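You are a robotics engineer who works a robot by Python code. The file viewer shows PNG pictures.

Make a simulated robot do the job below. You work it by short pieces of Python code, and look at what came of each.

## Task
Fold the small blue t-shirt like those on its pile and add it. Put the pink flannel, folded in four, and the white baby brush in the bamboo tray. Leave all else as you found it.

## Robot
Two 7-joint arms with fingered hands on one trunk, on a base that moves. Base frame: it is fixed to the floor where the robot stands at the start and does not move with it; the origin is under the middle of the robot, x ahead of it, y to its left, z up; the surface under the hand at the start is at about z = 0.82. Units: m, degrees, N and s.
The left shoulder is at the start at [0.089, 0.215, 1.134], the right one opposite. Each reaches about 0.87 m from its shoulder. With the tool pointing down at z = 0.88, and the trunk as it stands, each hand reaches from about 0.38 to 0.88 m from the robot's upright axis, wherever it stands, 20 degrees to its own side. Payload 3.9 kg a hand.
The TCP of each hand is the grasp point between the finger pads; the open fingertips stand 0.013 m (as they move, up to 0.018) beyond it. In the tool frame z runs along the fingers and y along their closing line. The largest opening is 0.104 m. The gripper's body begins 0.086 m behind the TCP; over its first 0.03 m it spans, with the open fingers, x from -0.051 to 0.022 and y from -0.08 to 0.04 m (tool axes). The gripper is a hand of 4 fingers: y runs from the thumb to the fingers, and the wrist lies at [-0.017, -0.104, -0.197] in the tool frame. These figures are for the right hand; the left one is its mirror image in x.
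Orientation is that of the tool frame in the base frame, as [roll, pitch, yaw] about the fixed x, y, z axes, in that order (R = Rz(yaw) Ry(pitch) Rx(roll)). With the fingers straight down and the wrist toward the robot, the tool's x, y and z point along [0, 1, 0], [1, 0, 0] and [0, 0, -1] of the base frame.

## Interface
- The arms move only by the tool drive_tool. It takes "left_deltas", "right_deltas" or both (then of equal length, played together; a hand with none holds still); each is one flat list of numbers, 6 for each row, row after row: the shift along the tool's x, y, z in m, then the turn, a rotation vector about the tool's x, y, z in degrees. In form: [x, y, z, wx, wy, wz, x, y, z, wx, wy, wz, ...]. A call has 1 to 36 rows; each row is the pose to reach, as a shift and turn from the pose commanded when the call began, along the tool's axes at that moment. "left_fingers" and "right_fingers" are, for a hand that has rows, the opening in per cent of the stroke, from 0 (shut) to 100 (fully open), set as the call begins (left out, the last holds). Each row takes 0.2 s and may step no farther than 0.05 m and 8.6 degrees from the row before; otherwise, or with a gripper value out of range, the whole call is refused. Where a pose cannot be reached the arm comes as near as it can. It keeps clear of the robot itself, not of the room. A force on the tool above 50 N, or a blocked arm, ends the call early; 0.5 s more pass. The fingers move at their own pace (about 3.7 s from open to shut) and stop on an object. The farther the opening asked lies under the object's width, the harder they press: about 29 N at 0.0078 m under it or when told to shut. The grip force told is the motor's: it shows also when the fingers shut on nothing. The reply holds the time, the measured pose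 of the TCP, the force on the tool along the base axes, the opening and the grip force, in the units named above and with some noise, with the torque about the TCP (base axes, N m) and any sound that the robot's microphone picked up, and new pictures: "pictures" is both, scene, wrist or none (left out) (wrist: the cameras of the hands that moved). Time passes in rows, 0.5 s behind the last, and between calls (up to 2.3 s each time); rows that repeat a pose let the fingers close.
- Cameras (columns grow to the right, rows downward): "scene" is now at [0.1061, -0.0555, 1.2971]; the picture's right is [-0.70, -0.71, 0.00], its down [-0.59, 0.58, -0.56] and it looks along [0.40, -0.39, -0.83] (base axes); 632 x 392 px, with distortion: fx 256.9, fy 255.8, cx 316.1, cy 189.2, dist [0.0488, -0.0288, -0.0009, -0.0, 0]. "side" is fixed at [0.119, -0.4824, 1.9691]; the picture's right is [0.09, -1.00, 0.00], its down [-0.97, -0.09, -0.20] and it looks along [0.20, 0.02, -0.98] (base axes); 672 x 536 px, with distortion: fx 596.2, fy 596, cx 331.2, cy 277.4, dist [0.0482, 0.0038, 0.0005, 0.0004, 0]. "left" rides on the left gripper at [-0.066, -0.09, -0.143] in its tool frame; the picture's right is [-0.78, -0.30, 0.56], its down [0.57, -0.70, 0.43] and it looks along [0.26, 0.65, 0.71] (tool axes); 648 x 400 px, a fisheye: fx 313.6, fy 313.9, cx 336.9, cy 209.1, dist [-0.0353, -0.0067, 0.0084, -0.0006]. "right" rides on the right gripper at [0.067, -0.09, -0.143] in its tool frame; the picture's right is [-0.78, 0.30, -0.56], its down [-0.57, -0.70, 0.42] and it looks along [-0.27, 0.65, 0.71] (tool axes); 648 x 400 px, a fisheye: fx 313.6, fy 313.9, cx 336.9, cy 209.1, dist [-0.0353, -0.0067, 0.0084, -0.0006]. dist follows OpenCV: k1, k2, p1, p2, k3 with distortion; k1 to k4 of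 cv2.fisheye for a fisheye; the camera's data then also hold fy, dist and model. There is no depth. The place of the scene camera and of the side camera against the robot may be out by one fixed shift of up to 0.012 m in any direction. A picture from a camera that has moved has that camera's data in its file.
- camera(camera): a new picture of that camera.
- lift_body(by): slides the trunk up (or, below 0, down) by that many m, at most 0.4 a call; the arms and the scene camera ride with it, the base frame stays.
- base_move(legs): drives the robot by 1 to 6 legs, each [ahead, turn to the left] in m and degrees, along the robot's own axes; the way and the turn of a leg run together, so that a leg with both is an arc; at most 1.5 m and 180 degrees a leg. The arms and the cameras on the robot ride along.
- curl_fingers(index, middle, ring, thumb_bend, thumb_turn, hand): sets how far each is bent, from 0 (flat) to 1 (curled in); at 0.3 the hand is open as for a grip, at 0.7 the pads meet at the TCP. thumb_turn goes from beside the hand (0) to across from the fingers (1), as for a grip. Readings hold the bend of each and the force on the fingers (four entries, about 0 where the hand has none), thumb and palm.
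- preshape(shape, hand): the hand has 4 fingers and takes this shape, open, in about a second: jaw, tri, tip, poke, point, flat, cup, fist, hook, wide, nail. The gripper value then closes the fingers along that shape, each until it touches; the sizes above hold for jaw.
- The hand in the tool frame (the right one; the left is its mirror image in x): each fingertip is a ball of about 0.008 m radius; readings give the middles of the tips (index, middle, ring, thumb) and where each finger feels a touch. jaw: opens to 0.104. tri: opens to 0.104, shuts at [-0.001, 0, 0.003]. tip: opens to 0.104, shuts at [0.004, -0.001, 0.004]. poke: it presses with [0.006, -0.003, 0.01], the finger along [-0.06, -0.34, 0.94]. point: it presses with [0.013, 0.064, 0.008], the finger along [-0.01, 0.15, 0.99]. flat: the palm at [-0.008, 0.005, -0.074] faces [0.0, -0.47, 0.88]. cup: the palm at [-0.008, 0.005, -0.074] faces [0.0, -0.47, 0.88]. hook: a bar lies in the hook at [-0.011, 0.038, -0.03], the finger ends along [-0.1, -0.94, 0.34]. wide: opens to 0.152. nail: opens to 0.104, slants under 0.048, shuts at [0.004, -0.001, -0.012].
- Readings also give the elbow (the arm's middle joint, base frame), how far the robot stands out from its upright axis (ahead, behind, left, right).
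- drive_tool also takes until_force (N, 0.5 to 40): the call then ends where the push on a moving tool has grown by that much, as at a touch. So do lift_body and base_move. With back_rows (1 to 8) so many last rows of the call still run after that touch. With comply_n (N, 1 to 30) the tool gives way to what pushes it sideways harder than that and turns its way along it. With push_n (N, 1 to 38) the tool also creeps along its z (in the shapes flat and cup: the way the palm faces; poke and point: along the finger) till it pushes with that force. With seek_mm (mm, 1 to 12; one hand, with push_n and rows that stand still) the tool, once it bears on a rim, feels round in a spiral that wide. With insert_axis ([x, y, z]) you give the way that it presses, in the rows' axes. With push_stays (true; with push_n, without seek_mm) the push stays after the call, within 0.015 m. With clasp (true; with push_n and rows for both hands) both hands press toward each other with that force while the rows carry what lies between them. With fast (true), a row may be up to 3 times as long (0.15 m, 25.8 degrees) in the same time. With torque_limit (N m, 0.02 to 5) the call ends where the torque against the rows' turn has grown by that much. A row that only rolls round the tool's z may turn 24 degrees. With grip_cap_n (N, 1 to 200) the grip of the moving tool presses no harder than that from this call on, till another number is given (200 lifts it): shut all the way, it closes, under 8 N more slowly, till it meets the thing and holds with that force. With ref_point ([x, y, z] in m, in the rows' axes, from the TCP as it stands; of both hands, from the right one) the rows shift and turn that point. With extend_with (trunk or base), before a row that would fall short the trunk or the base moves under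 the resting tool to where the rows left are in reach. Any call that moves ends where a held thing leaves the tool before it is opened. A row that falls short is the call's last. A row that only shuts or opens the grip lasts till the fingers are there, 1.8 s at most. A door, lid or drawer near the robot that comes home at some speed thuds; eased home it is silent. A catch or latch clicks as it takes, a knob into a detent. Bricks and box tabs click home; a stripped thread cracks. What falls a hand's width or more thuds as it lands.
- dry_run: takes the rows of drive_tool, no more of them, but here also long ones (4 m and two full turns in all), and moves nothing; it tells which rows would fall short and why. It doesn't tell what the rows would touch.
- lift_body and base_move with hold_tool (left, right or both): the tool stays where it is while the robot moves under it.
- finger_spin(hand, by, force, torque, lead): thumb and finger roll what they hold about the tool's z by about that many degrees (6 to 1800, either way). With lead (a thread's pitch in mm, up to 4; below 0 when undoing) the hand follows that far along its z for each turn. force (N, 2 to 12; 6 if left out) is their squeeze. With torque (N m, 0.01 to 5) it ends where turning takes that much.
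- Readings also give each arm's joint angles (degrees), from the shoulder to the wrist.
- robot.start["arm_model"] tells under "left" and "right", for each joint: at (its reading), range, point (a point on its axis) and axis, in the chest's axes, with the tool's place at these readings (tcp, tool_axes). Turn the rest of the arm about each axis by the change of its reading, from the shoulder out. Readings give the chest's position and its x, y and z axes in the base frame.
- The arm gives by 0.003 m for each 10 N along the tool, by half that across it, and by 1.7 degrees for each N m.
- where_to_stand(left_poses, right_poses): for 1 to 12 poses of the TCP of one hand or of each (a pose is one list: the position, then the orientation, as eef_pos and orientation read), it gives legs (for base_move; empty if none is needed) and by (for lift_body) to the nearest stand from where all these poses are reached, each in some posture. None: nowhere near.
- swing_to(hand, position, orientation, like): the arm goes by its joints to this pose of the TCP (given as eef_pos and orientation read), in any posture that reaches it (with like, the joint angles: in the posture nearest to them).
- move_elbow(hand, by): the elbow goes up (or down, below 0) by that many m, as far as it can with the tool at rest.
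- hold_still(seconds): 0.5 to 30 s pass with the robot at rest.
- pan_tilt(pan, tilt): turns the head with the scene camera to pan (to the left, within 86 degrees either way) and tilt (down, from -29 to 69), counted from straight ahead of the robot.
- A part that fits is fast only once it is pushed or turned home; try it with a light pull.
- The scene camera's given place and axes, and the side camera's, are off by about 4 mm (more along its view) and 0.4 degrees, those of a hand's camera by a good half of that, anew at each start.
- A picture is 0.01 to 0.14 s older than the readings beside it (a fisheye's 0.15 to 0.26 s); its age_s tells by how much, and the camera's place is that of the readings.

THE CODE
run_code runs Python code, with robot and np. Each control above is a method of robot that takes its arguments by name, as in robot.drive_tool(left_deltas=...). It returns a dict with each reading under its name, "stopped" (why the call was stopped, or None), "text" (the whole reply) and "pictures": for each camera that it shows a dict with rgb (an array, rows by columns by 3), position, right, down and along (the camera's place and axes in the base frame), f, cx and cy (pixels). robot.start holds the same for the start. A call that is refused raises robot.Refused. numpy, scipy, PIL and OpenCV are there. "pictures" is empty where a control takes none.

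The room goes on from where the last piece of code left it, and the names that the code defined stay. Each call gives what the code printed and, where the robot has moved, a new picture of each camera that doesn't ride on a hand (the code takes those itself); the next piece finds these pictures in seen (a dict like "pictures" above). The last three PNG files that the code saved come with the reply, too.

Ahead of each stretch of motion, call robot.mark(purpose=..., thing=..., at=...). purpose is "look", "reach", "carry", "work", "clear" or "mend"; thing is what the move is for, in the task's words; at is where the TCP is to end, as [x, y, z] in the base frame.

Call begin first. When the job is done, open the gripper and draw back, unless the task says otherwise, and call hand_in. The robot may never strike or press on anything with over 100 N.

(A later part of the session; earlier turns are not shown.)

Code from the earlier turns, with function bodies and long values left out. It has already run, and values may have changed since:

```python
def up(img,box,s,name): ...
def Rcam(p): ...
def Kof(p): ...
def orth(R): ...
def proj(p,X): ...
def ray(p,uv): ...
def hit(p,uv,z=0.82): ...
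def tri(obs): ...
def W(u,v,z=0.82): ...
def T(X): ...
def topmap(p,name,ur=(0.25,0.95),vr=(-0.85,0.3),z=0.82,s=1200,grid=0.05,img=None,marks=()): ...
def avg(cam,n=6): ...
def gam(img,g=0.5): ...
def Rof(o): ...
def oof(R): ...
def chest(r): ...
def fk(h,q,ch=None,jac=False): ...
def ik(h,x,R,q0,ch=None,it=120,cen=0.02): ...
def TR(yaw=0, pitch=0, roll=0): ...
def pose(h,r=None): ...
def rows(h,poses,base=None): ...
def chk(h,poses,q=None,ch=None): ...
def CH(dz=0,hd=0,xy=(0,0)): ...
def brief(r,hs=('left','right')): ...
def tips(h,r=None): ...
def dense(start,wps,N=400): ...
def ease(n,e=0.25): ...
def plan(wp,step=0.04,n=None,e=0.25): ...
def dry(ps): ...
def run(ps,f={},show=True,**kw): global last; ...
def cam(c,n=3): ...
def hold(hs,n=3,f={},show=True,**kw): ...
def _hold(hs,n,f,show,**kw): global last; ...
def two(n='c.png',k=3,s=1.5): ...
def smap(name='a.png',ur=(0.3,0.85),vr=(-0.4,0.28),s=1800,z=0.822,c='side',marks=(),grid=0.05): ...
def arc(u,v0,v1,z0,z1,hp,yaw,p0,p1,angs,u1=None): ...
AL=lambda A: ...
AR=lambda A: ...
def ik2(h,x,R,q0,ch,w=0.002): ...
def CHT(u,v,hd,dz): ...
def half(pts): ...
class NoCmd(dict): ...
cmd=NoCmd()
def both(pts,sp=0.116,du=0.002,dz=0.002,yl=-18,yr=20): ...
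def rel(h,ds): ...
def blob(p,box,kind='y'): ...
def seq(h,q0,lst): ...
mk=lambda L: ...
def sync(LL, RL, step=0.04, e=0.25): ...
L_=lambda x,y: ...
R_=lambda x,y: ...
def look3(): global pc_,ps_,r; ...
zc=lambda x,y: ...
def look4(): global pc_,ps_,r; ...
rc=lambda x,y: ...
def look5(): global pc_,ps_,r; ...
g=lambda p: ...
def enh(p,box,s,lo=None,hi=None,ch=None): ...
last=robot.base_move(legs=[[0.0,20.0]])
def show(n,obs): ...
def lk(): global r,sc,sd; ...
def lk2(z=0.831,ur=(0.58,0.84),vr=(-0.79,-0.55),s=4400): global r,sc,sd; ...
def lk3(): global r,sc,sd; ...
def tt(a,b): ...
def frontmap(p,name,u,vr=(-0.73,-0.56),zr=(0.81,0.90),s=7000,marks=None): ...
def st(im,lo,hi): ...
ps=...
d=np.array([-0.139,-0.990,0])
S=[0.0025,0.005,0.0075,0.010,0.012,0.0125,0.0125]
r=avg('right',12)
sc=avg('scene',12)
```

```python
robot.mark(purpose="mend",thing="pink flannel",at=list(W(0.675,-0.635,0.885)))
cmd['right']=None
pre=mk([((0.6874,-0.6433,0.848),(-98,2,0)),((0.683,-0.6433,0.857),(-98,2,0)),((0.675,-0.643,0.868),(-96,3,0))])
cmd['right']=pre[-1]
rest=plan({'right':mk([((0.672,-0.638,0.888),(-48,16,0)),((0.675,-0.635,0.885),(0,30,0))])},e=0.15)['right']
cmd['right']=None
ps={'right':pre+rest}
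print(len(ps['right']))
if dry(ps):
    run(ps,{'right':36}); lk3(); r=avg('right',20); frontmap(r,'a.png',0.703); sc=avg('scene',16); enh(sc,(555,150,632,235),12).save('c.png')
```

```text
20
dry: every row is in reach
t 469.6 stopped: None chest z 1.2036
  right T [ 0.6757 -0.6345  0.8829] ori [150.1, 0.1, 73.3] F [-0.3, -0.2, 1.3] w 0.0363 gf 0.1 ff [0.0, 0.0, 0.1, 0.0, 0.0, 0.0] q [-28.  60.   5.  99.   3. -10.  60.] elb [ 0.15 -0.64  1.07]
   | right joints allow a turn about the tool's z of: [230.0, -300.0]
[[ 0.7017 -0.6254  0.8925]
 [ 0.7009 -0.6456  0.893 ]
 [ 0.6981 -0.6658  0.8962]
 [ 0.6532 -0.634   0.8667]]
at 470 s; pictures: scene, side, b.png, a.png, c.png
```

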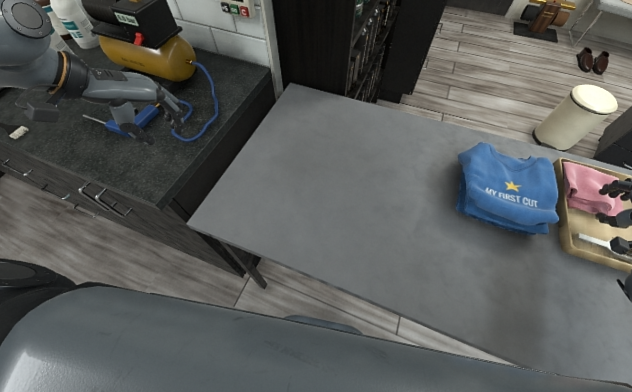

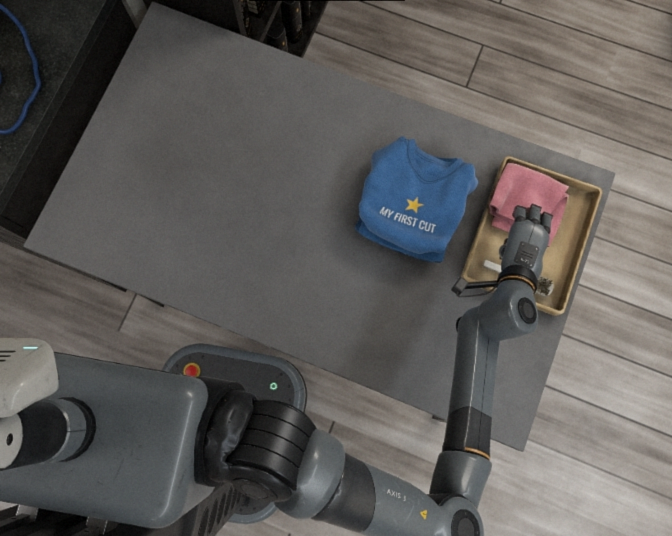

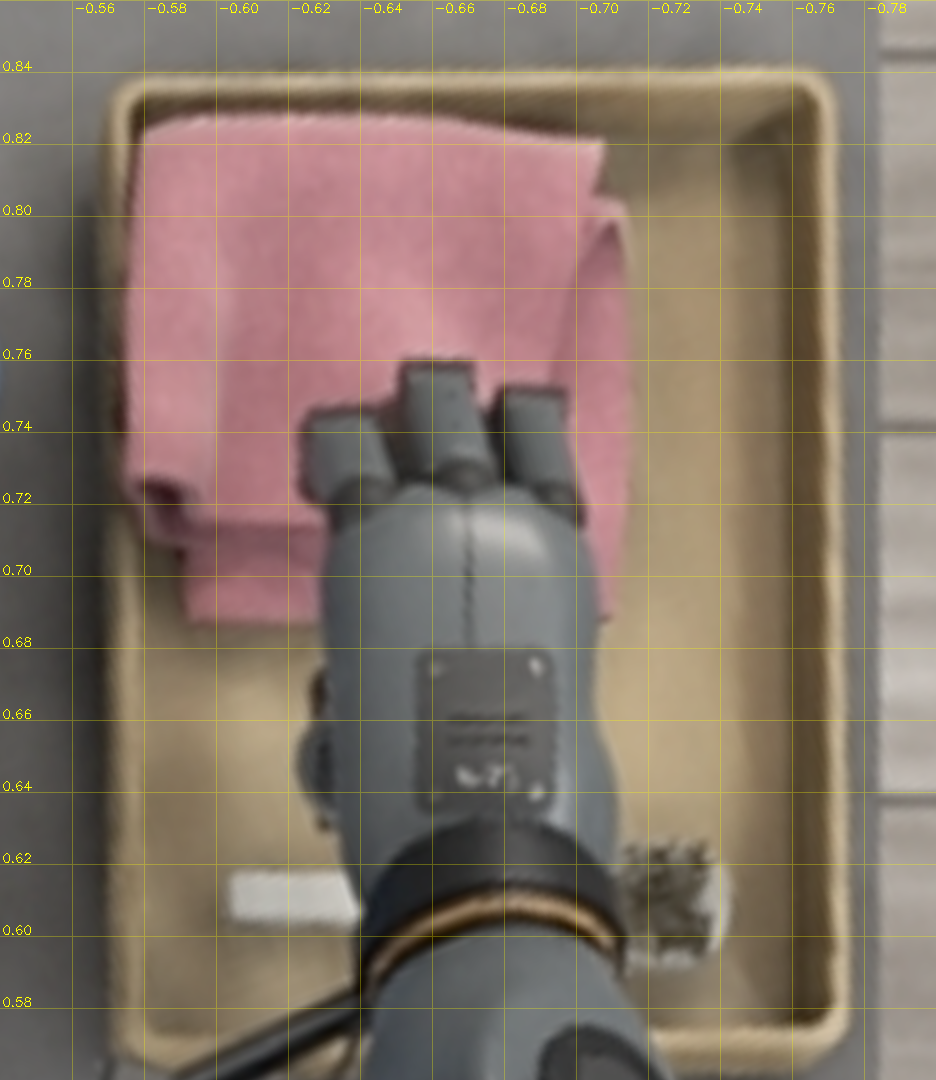

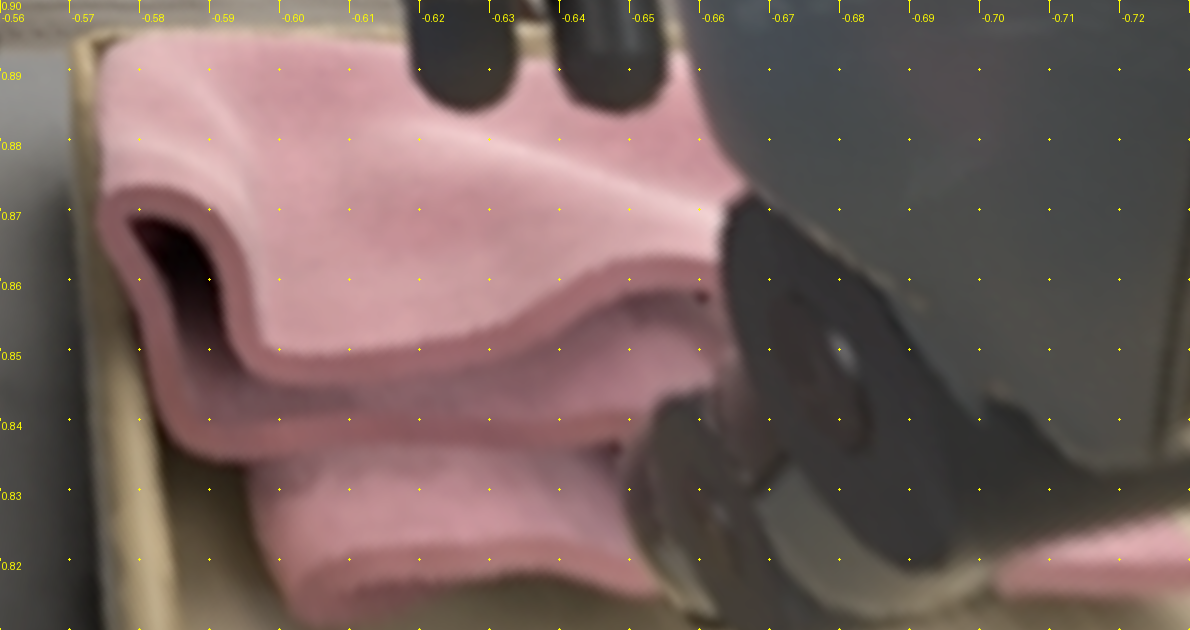

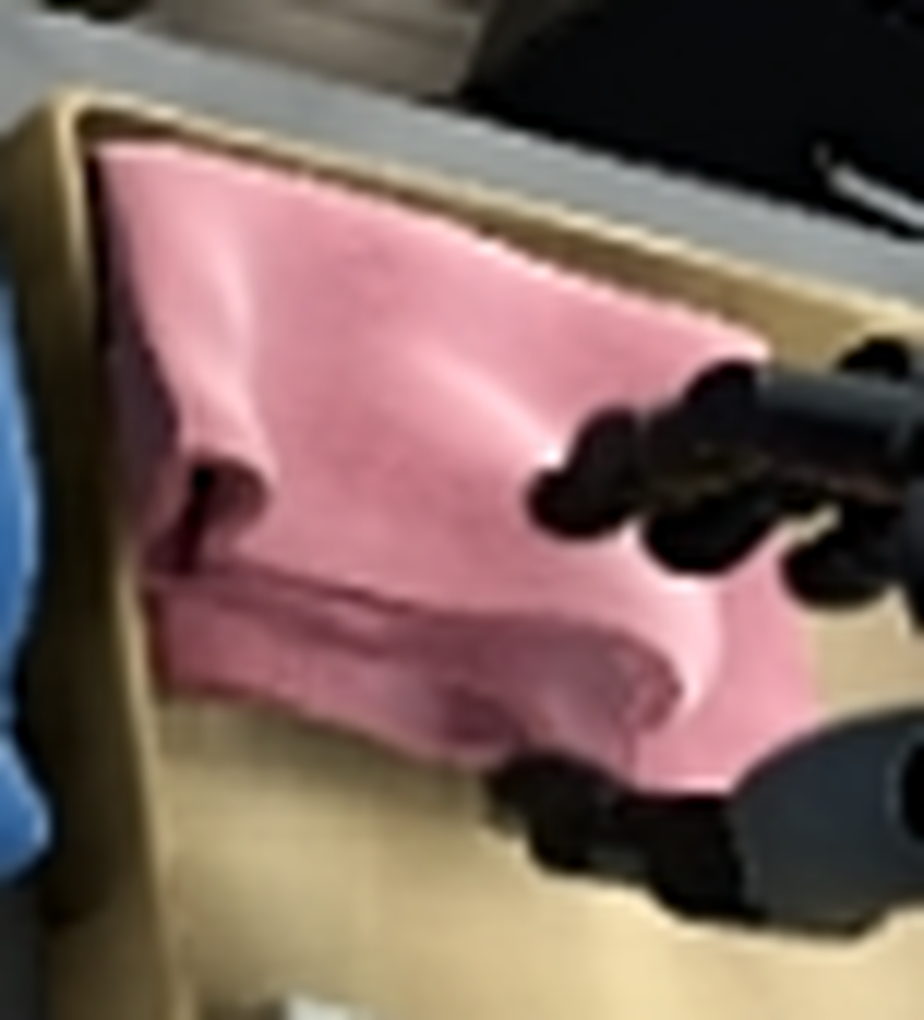

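```python
sc=avg('scene',40)
topmap(sc,'b.png',ur=(0.65,0.76),vr=(-0.74,-0.57),s=7000,z=0.836,img=st(sc['rgb'],40,240),grid=0.01)
topmap(r,'c.png',ur=(0.65,0.76),vr=(-0.74,-0.57),s=7000,z=0.836,img=st(r['rgb'],20,220),grid=0.01)
enh(r,(225,185,400,375),6).save('a.png')
```

```text
at 470 s; pictures: b.png, c.png, a.png
```

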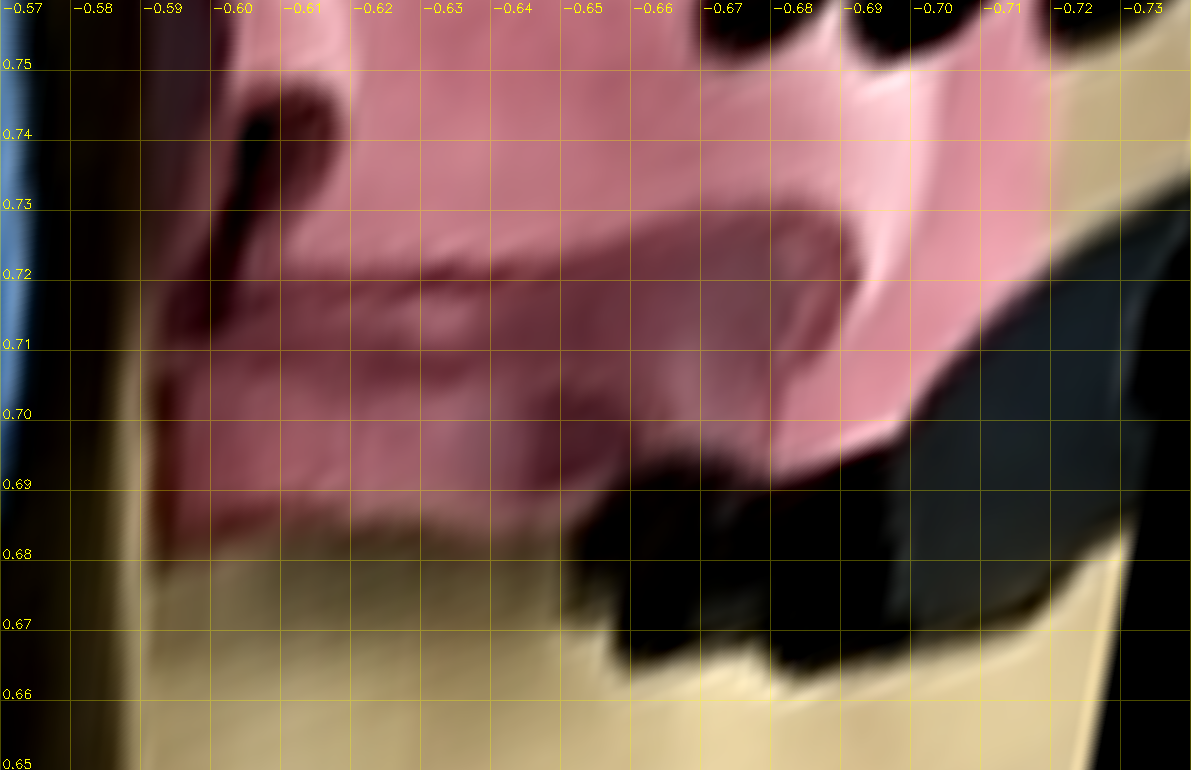

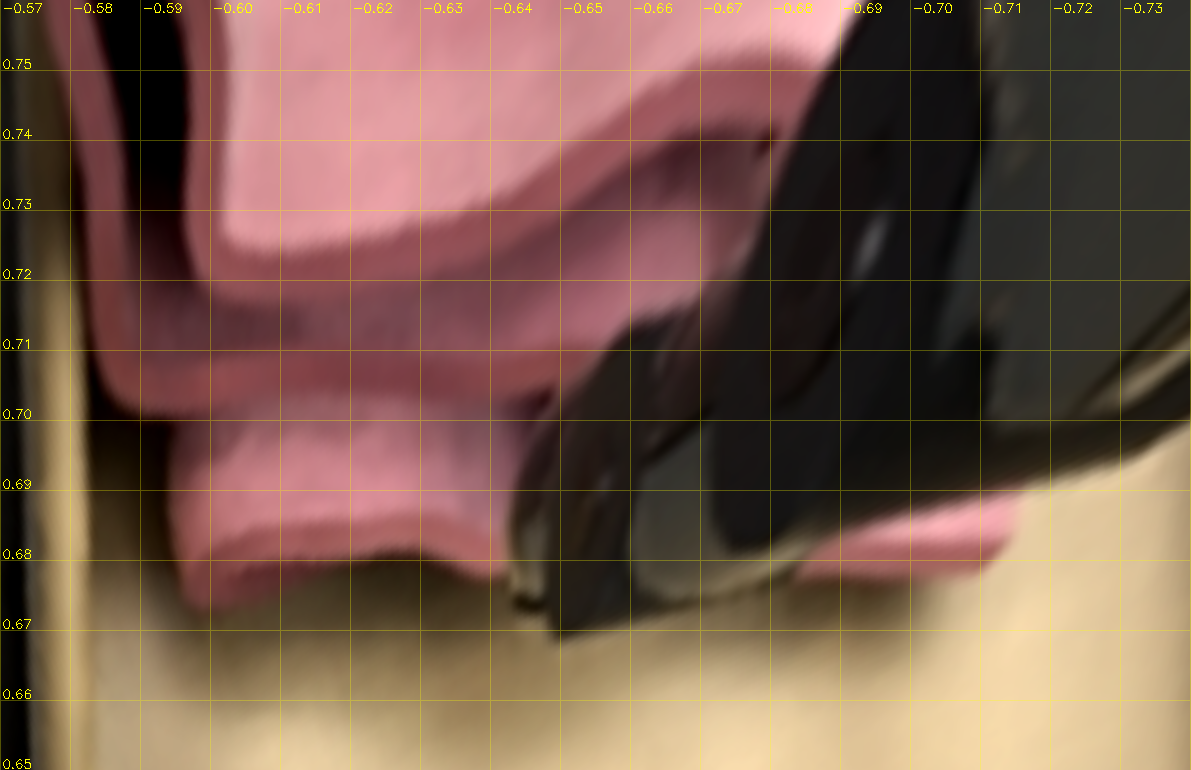

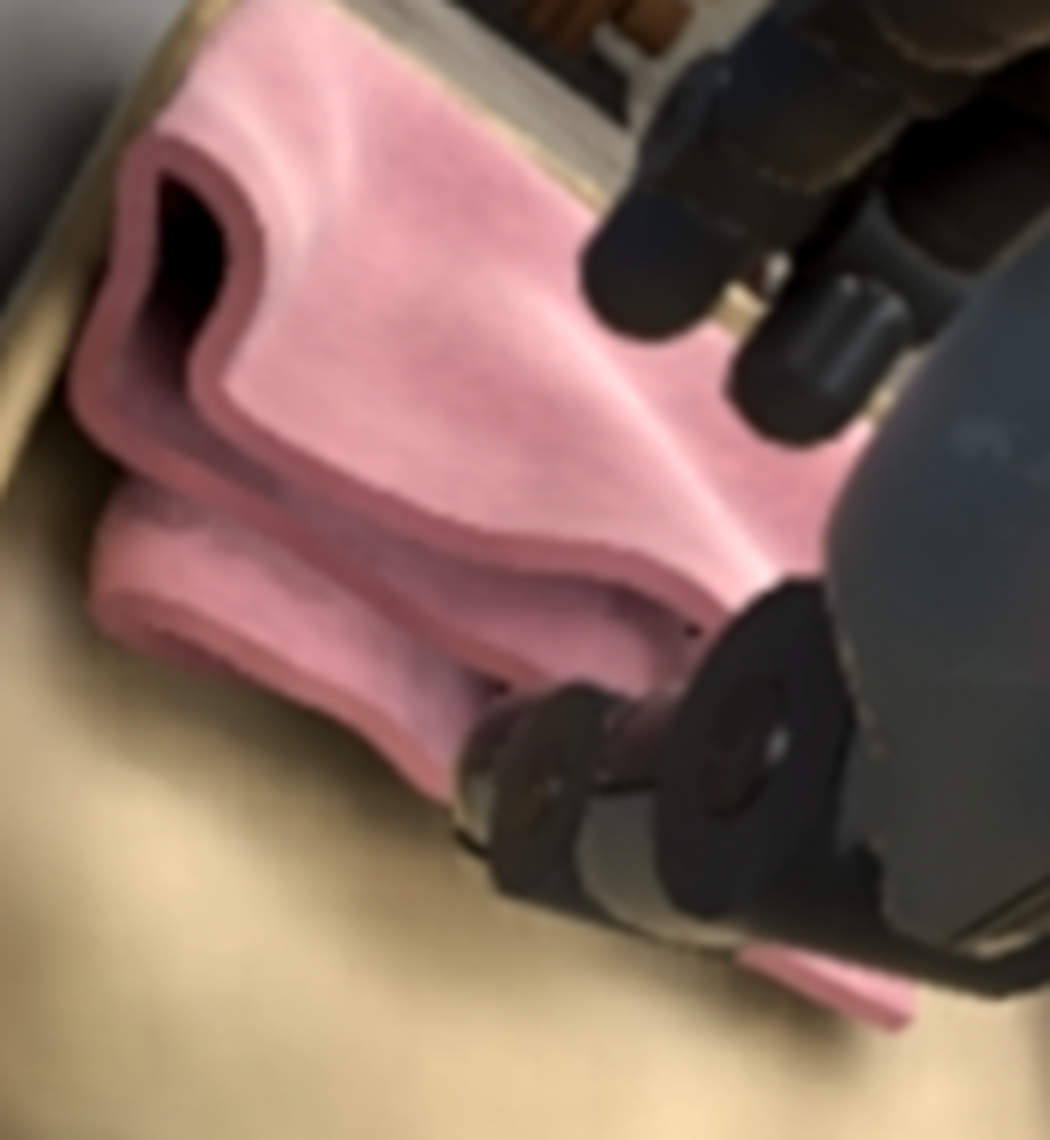

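```python
r_near=r
robot.mark(purpose="mend",thing="pink flannel",at=list(W(0.682,-0.640,0.864)))
ps=plan({'right':mk([((0.672,-0.638,0.884),(-48,15,0)),((0.680,-0.640,0.866),(-98,2.3,0))])})
if dry(ps):
    run(ps,{'right':38}); r=avg('right',16)
    topmap(r,'c.png',ur=(0.65,0.76),vr=(-0.74,-0.57),s=7000,z=0.838,img=st(r['rgb'],20,240),grid=0.01,marks=tips('right'))
    enh(r,(225,150,400,350),5).save('a.png');print(tips('right'),T(r['position']))
```

```text
dry: every row is in reach
t 473.8 stopped: None chest z 1.2039
  right T [ 0.6801 -0.6401  0.8651] ori [177.8, 0.0, -24.5] F [0.5, -0.1, -0.3] w 0.0384 gf 0.0 ff [0.0, 0.0, 0.0, 0.0, 0.0, 0.1] q [  20.   39.   -3.   77.   -0. -107.  101.] elb [ 0.34 -0.53  1.  ]
   | right joints allow a turn about the tool's z of: [60.0, -190.0]
[[ 0.6854 -0.6685  0.8616]
 [ 0.6654 -0.6653  0.8623]
 [ 0.6447 -0.6632  0.8648]
 [ 0.6843 -0.6129  0.8612]] [ 0.7579 -0.5535  1.005 ]
at 474 s; pictures: scene, side, c.png, a.png
```

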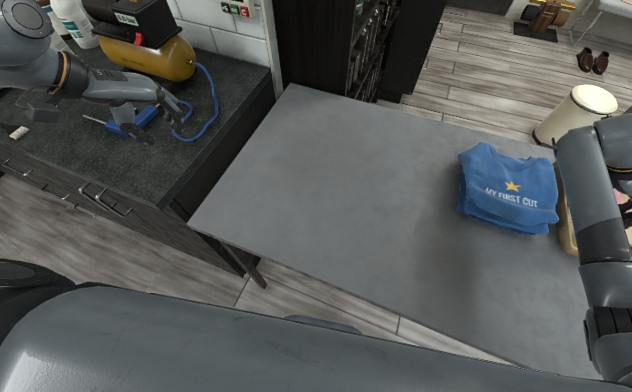

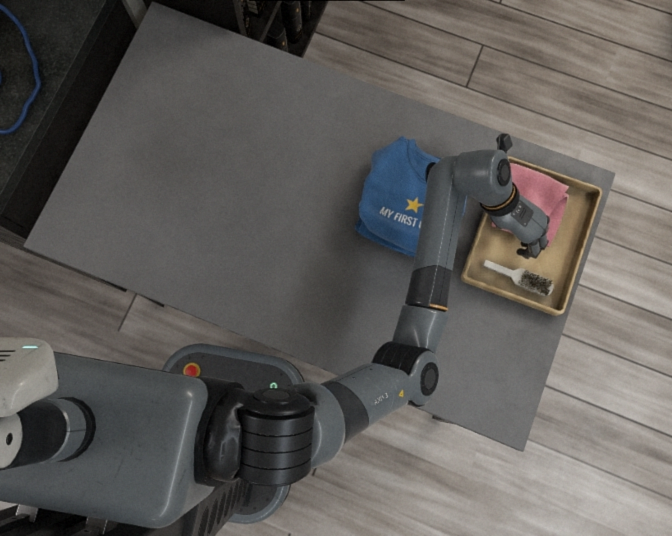

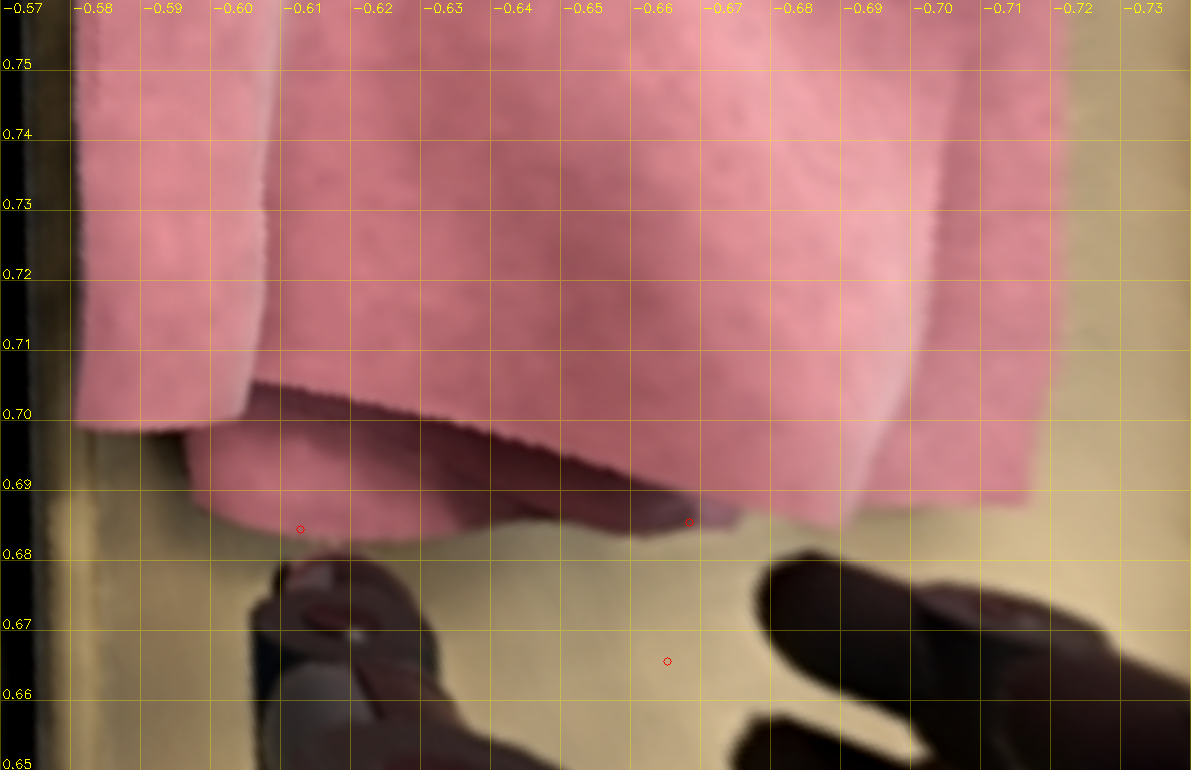

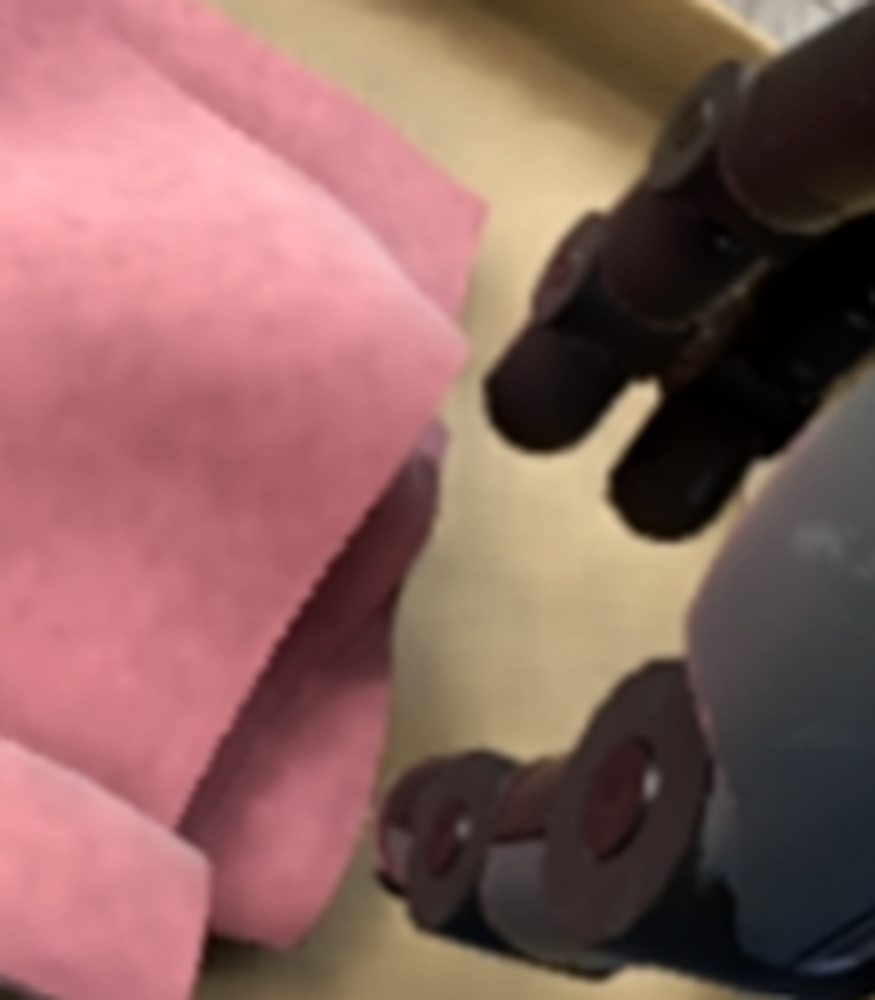

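```python
robot.mark(purpose="mend",thing="pink flannel",at=list(W(0.684,-0.66,0.87)))
A=(-98,2.3,0)
run({'right':mk([((0.684,-0.638,0.860),A),((0.6875,-0.6365,0.854),A),((0.688,-0.636,0.849),A),((0.688,-0.636,0.8465),A)])})
hold(['right'],5,push_n=4.5)
print(tips('right'))
r=avg('right',6);enh(r,(200,150,400,370),4).save('a.png')
```

```text
t 474.9 stopped: None chest z 1.204
  right T [ 0.6884 -0.6355  0.8474] ori [177.7, 0.1, -24.9] F [0.2, -0.1, 0.4] w 0.0384 gf 0.0 ff [0.1, 0.1, 0.0, 0.1, 0.0, 0.0] q [  21.   37.   -4.   72.   -1. -105.  102.] elb [ 0.34 -0.52  1.  ]
   | right joints allow a turn about the tool's z of: [50.0, -180.0]
t 476.0 stopped: None chest z 1.204
  right T [ 0.6878 -0.6358  0.8438] ori [177.7, -0.1, -24.9] F [0.2, -0.2, 3.2] w 0.0386 gf 0.0 ff [0.1, 0.1, 0.1, 0.0, 0.0, 0.0] q [  21.   37.   -4.   72.   -1. -104.  103.] elb [ 0.34 -0.52  1.  ]
   | left_mean force: [0.23, -0.01, -0.04]
   | right_mean force: [0.28, -0.09, 1.73]
   | right joints allow a turn about the tool's z of: [50.0, -180.0]
[[ 0.6929 -0.6642  0.8403]
 [ 0.673  -0.6609  0.8411]
 [ 0.6523 -0.6587  0.8435]
 [ 0.6922 -0.6087  0.8399]]
at 476 s; pictures: scene, side, a.png
```

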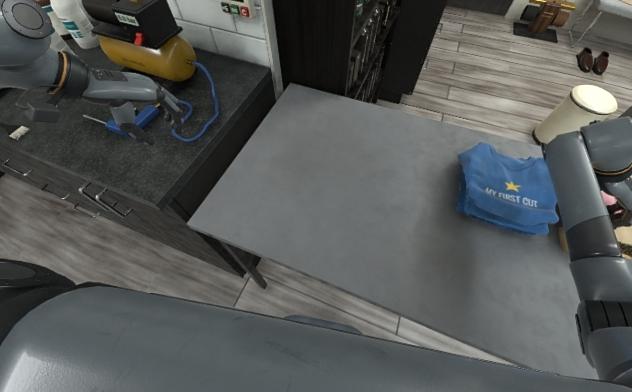

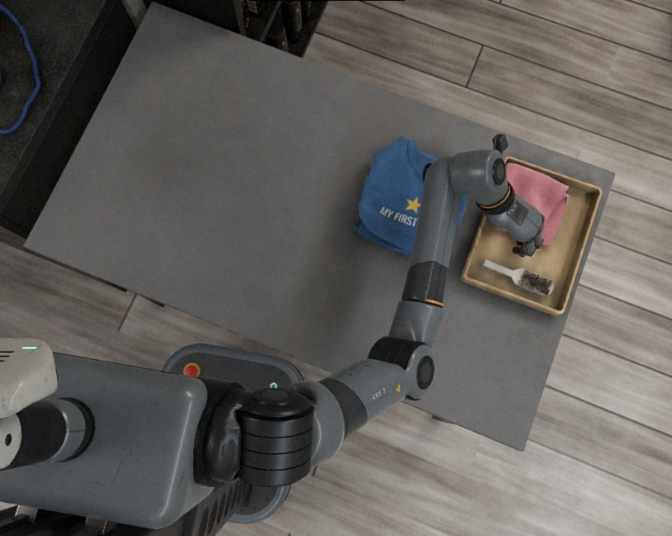

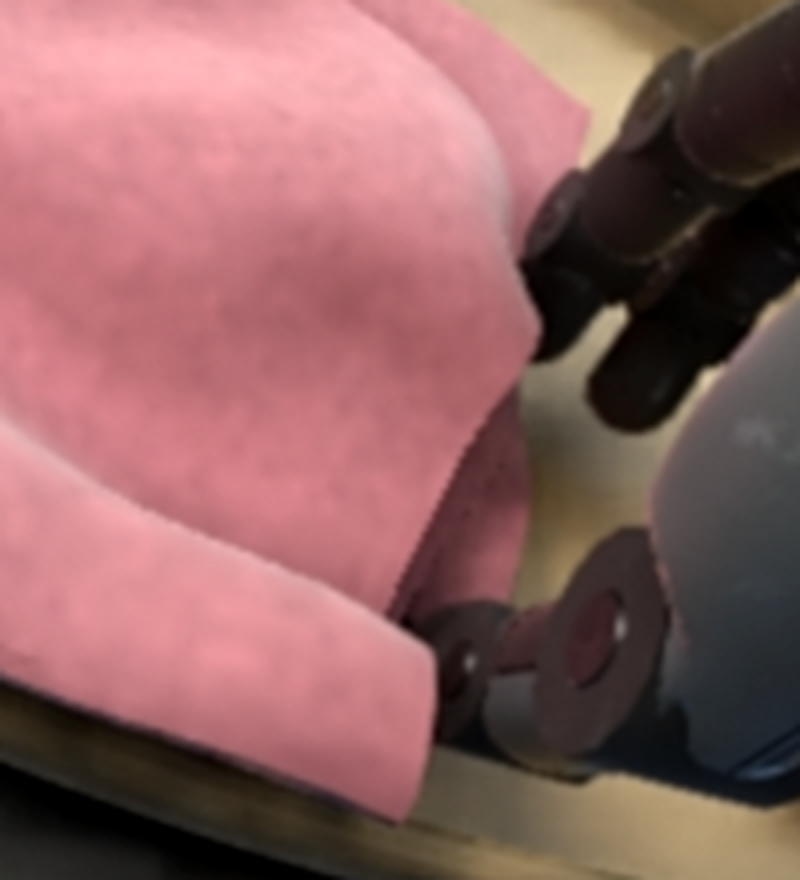

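```python
d=np.array([-0.139,-0.990,0])
S=[(0.002,0),(0.0048,0),(0.0076,0),(0.0104,0),(0.0132,0),(0.016,0),(0.0188,0),(0.0216,0),(0.024,0.001),(0.027,0.012),(0.030,0.032),(0.031,0.05)]
run({'right':rel('right',[tuple(d*s+np.array([0,0,z])) for s,z in S])},{'right':100},push_n=3.8)
lk3()
```

```text
t 479.0 stopped: None chest z 1.2039
  right T [ 0.6842 -0.668   0.8758] ori [177.7, 0.0, -24.9] F [0.2, 0.1, -0.1] w 0.0968 gf 0.1 ff [0.0, 0.0, 0.0, 0.0, 0.0, 0.0] q [  21.   40.   -1.   74.    0. -105.   98.] elb [ 0.34 -0.53  1.01]
   | right joints allow a turn about the tool's z of: [50.0, -180.0]
[[ 0.6876 -0.7283  0.8754]
 [ 0.6637 -0.7254  0.8737]
 [ 0.6417 -0.7223  0.8778]
 [ 0.6923 -0.6083  0.8726]]
at 486 s; pictures: scene, side, a.png, b.png, c.png
```

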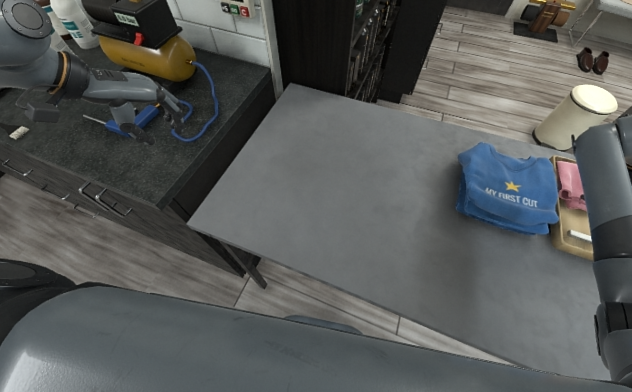

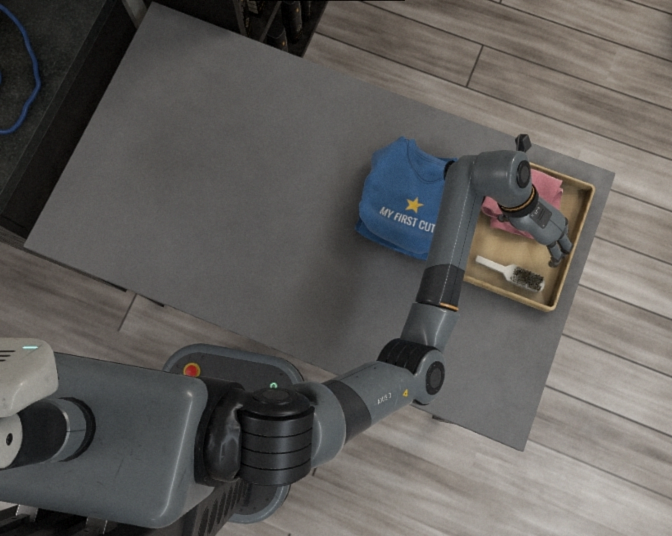

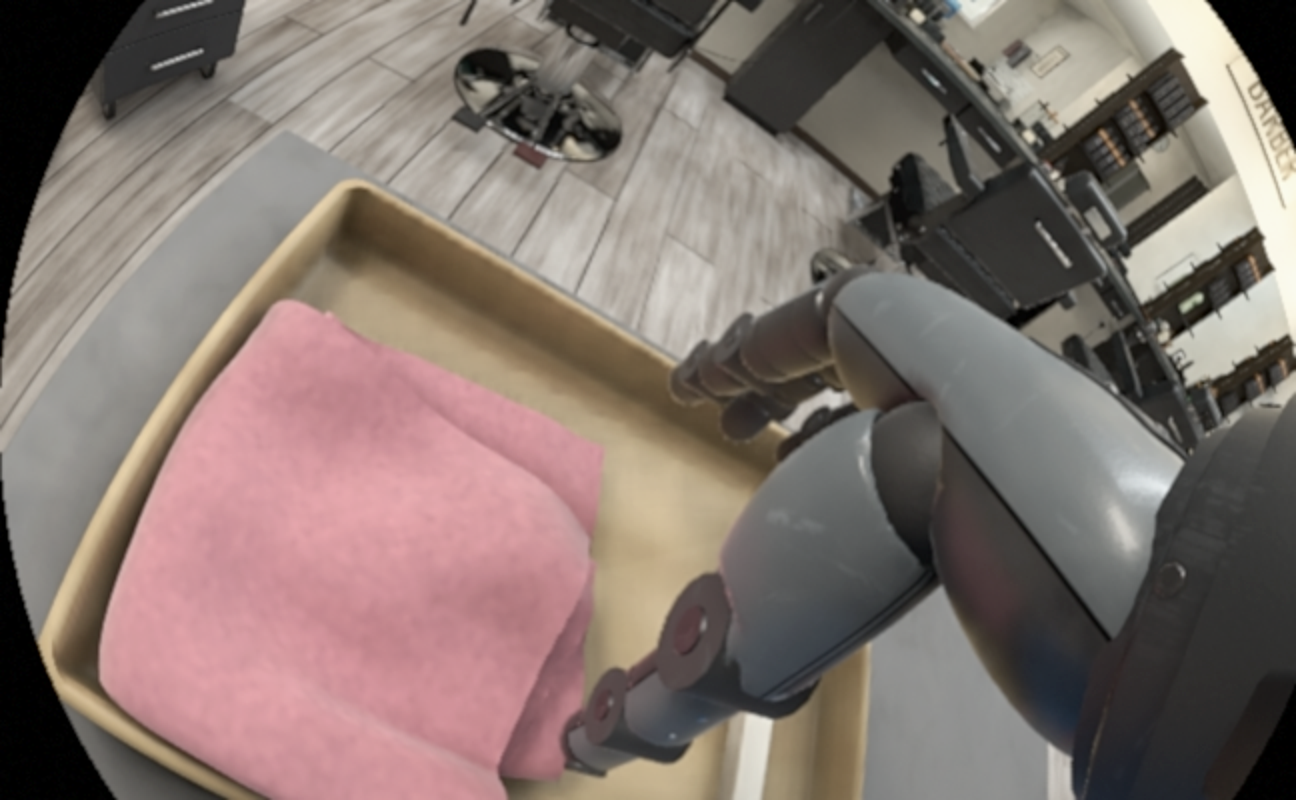

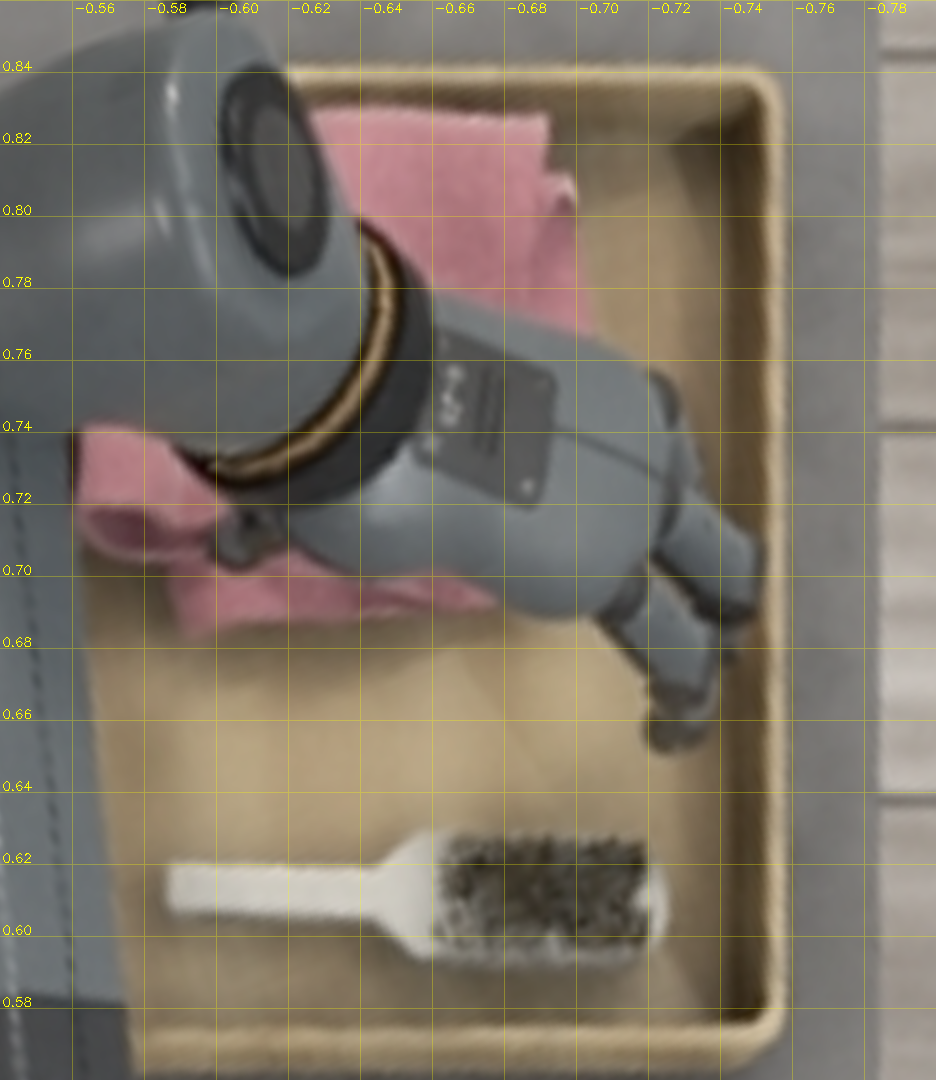

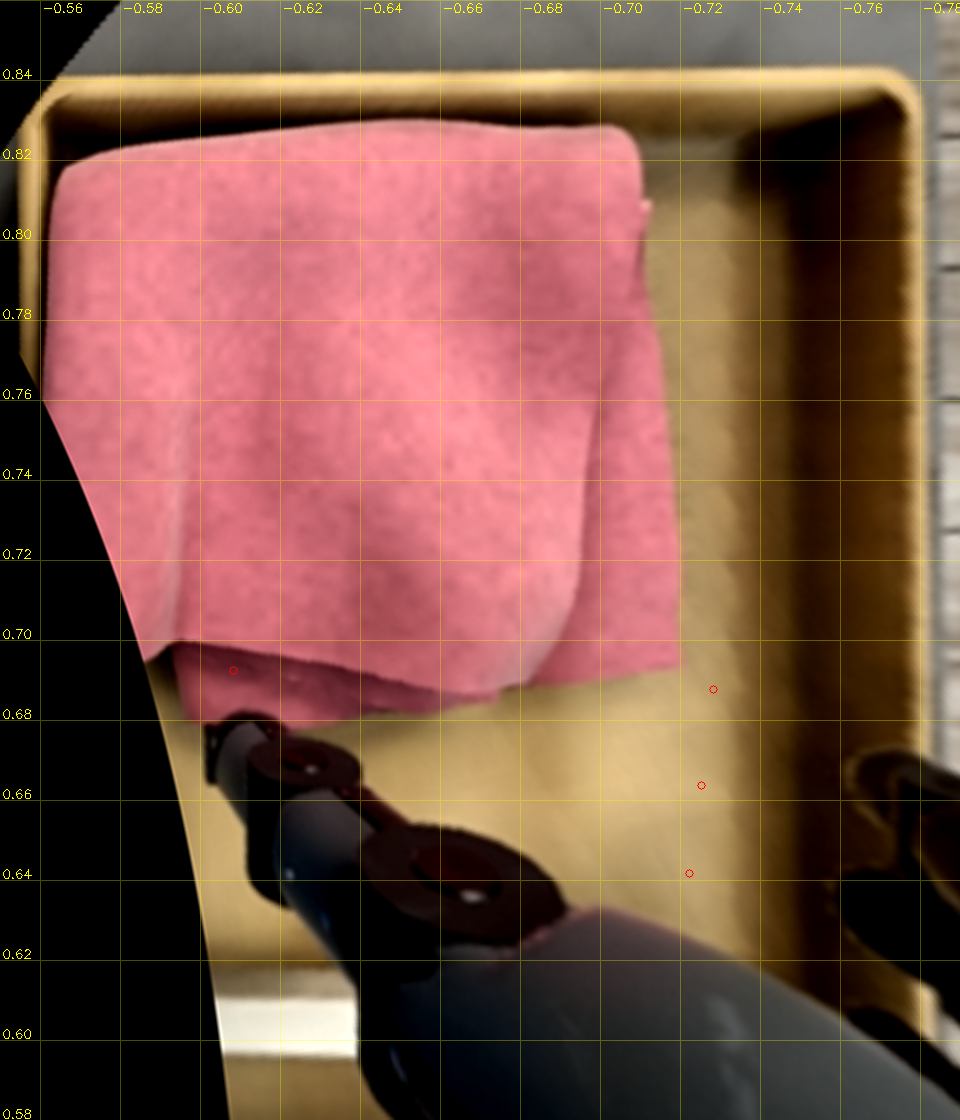

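```python
a1=avg('side',6);a2=avg('side',6)
s0=robot.start['pictures']['side']
topmap(s0,'a.png',ur=(0.54,0.88),vr=(-0.82,-0.50),s=3000,z=0.848,img=gam(s0['rgb'],0.8),grid=0.02)
topmap(a2,'b.png',ur=(0.54,0.88),vr=(-0.82,-0.50),s=3000,z=0.848,img=gam(a2['rgb'],0.8),grid=0.02)
print(np.abs(a1['rgb'].astype(float)-a2['rgb']).mean(2)[150:320,460:610].max())
print(robot.camera(camera='side')['text'][:300])
sc=avg('scene',16); enh(sc,(520,140,632,265),8).save('c.png')
```

```text
4.666666666666667
taken
at 500 s; pictures: a.png, b.png, c.png
```

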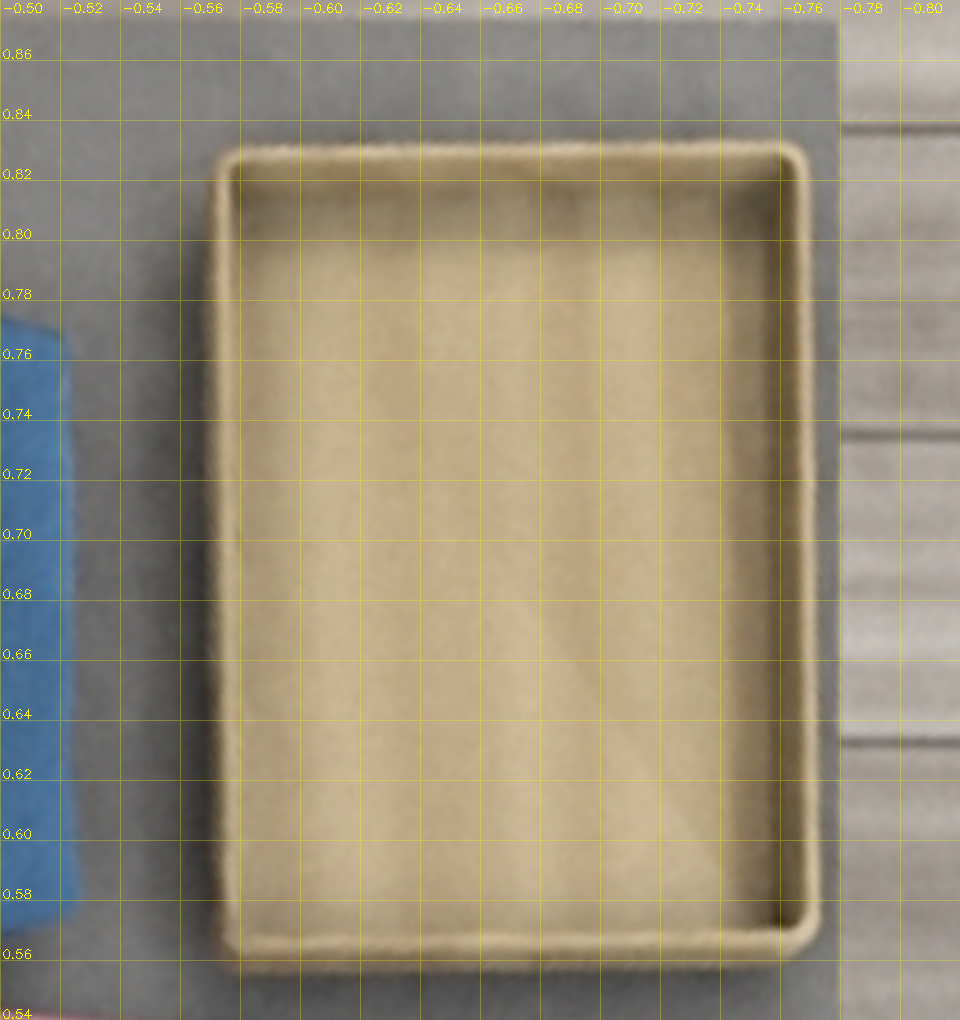

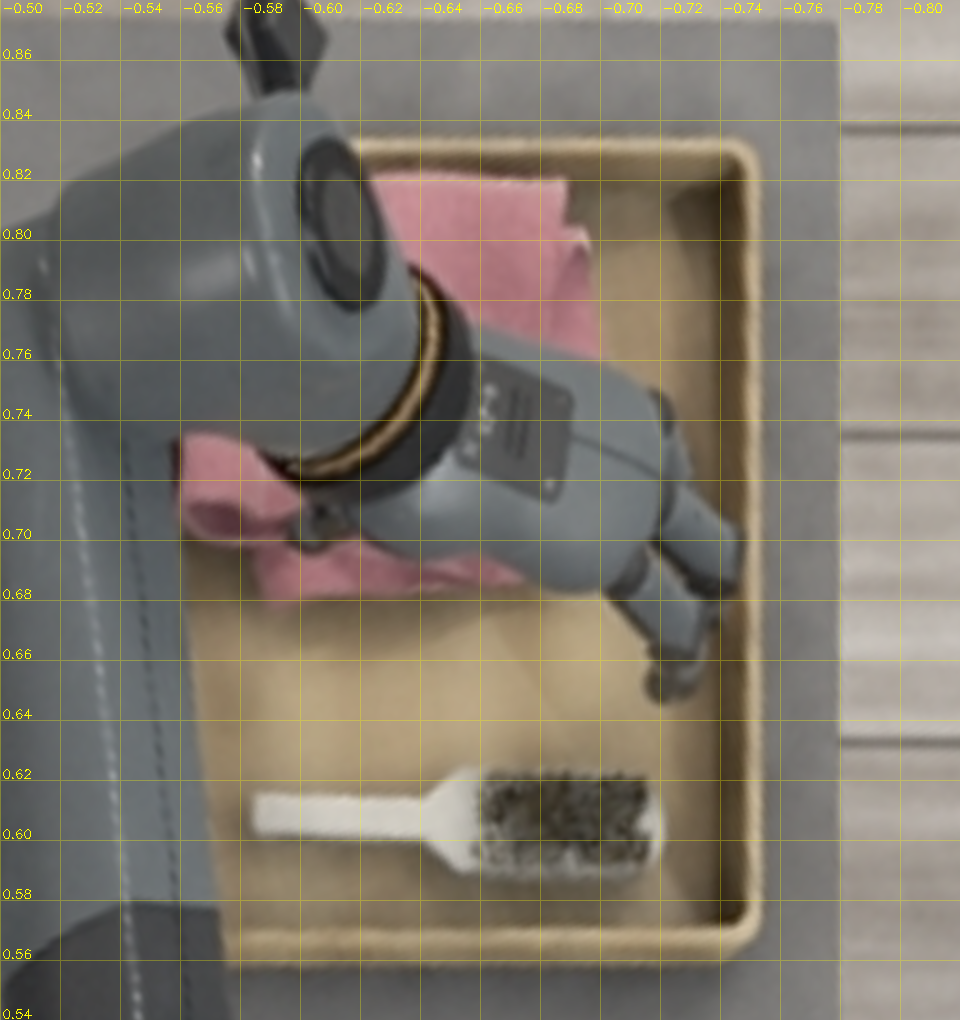

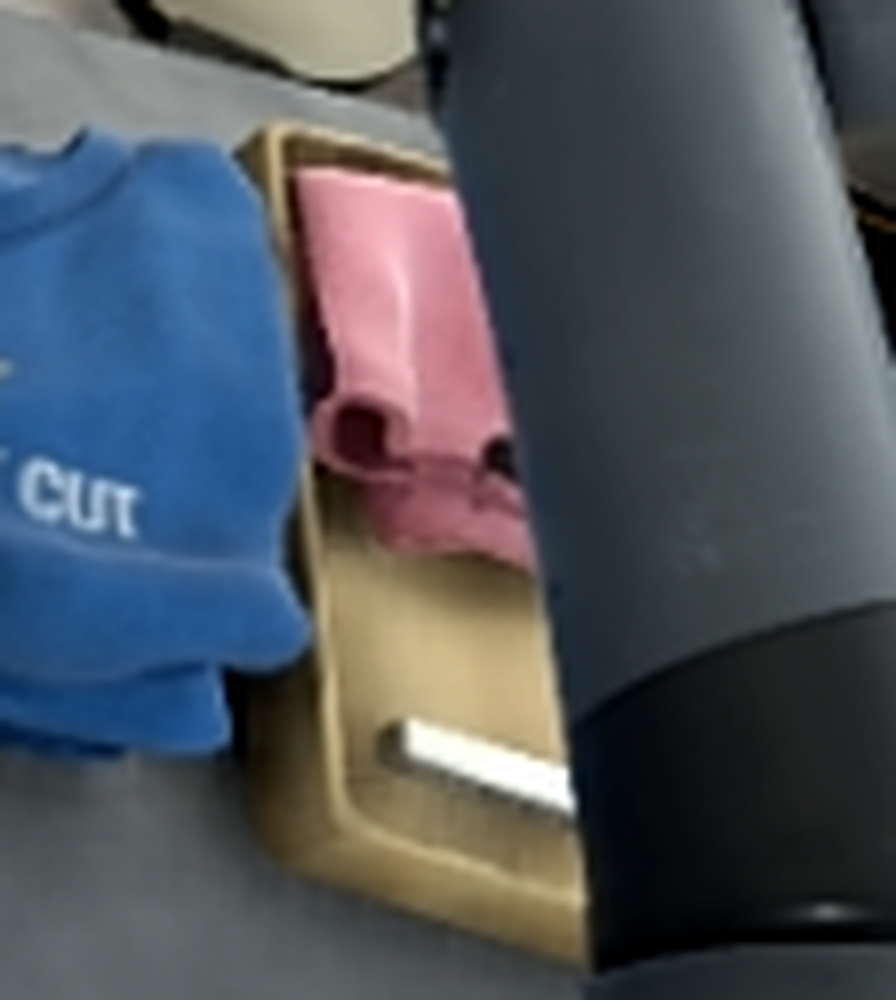

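```python
robot.mark(purpose="mend",thing="pink flannel",at=list(W(0.672,-0.645,0.885)))
cmd['right']=None
ps=plan({'right':mk([((0.680,-0.665,0.895),(-75,8,0)),((0.674,-0.655,0.895),(-35,22,0)),((0.672,-0.645,0.885),(10,40,0))])})
print(len(ps['right']))
if dry(ps):
    run(ps,{'right':42}); r=avg('right',6); frontmap(r,'a.png',0.70,vr=(-0.72,-0.54),s=6500)
    sd=avg('side',4);topmap(sd,'b.png',ur=(0.56,0.86),vr=(-0.78,-0.52),s=3600,z=0.833,img=gam(sd['rgb'],0.8),grid=0.02)
    sc=avg('scene',6); enh(sc,(550,150,632,235),12).save('c.png');print(tips('right'),T(r['position']))
```

```text
21
dry: every row is in reach
t 505.4 stopped: None chest z 1.2034
  right T [ 0.6713 -0.6446  0.8849] ori [139.9, -0.2, 83.7] F [-0.3, 0.4, 1.5] w 0.0444 gf 0.1 ff [0.0, 0.0, 0.1, 0.0, 0.1, 0.0] q [-27.  54.   8.  88.  -5.  15.  59.] elb [ 0.14 -0.63  1.05]
   | right joints allow a turn about the tool's z of: [260.0, -280.0]
[[ 0.6947 -0.6311  0.9004]
 [ 0.6983 -0.6515  0.9013]
 [ 0.6997 -0.6719  0.904 ]
 [ 0.6493 -0.6491  0.8622]] [ 0.4995 -0.6079  0.9367]
at 505 s; pictures: scene, side, a.png, b.png, c.png
```

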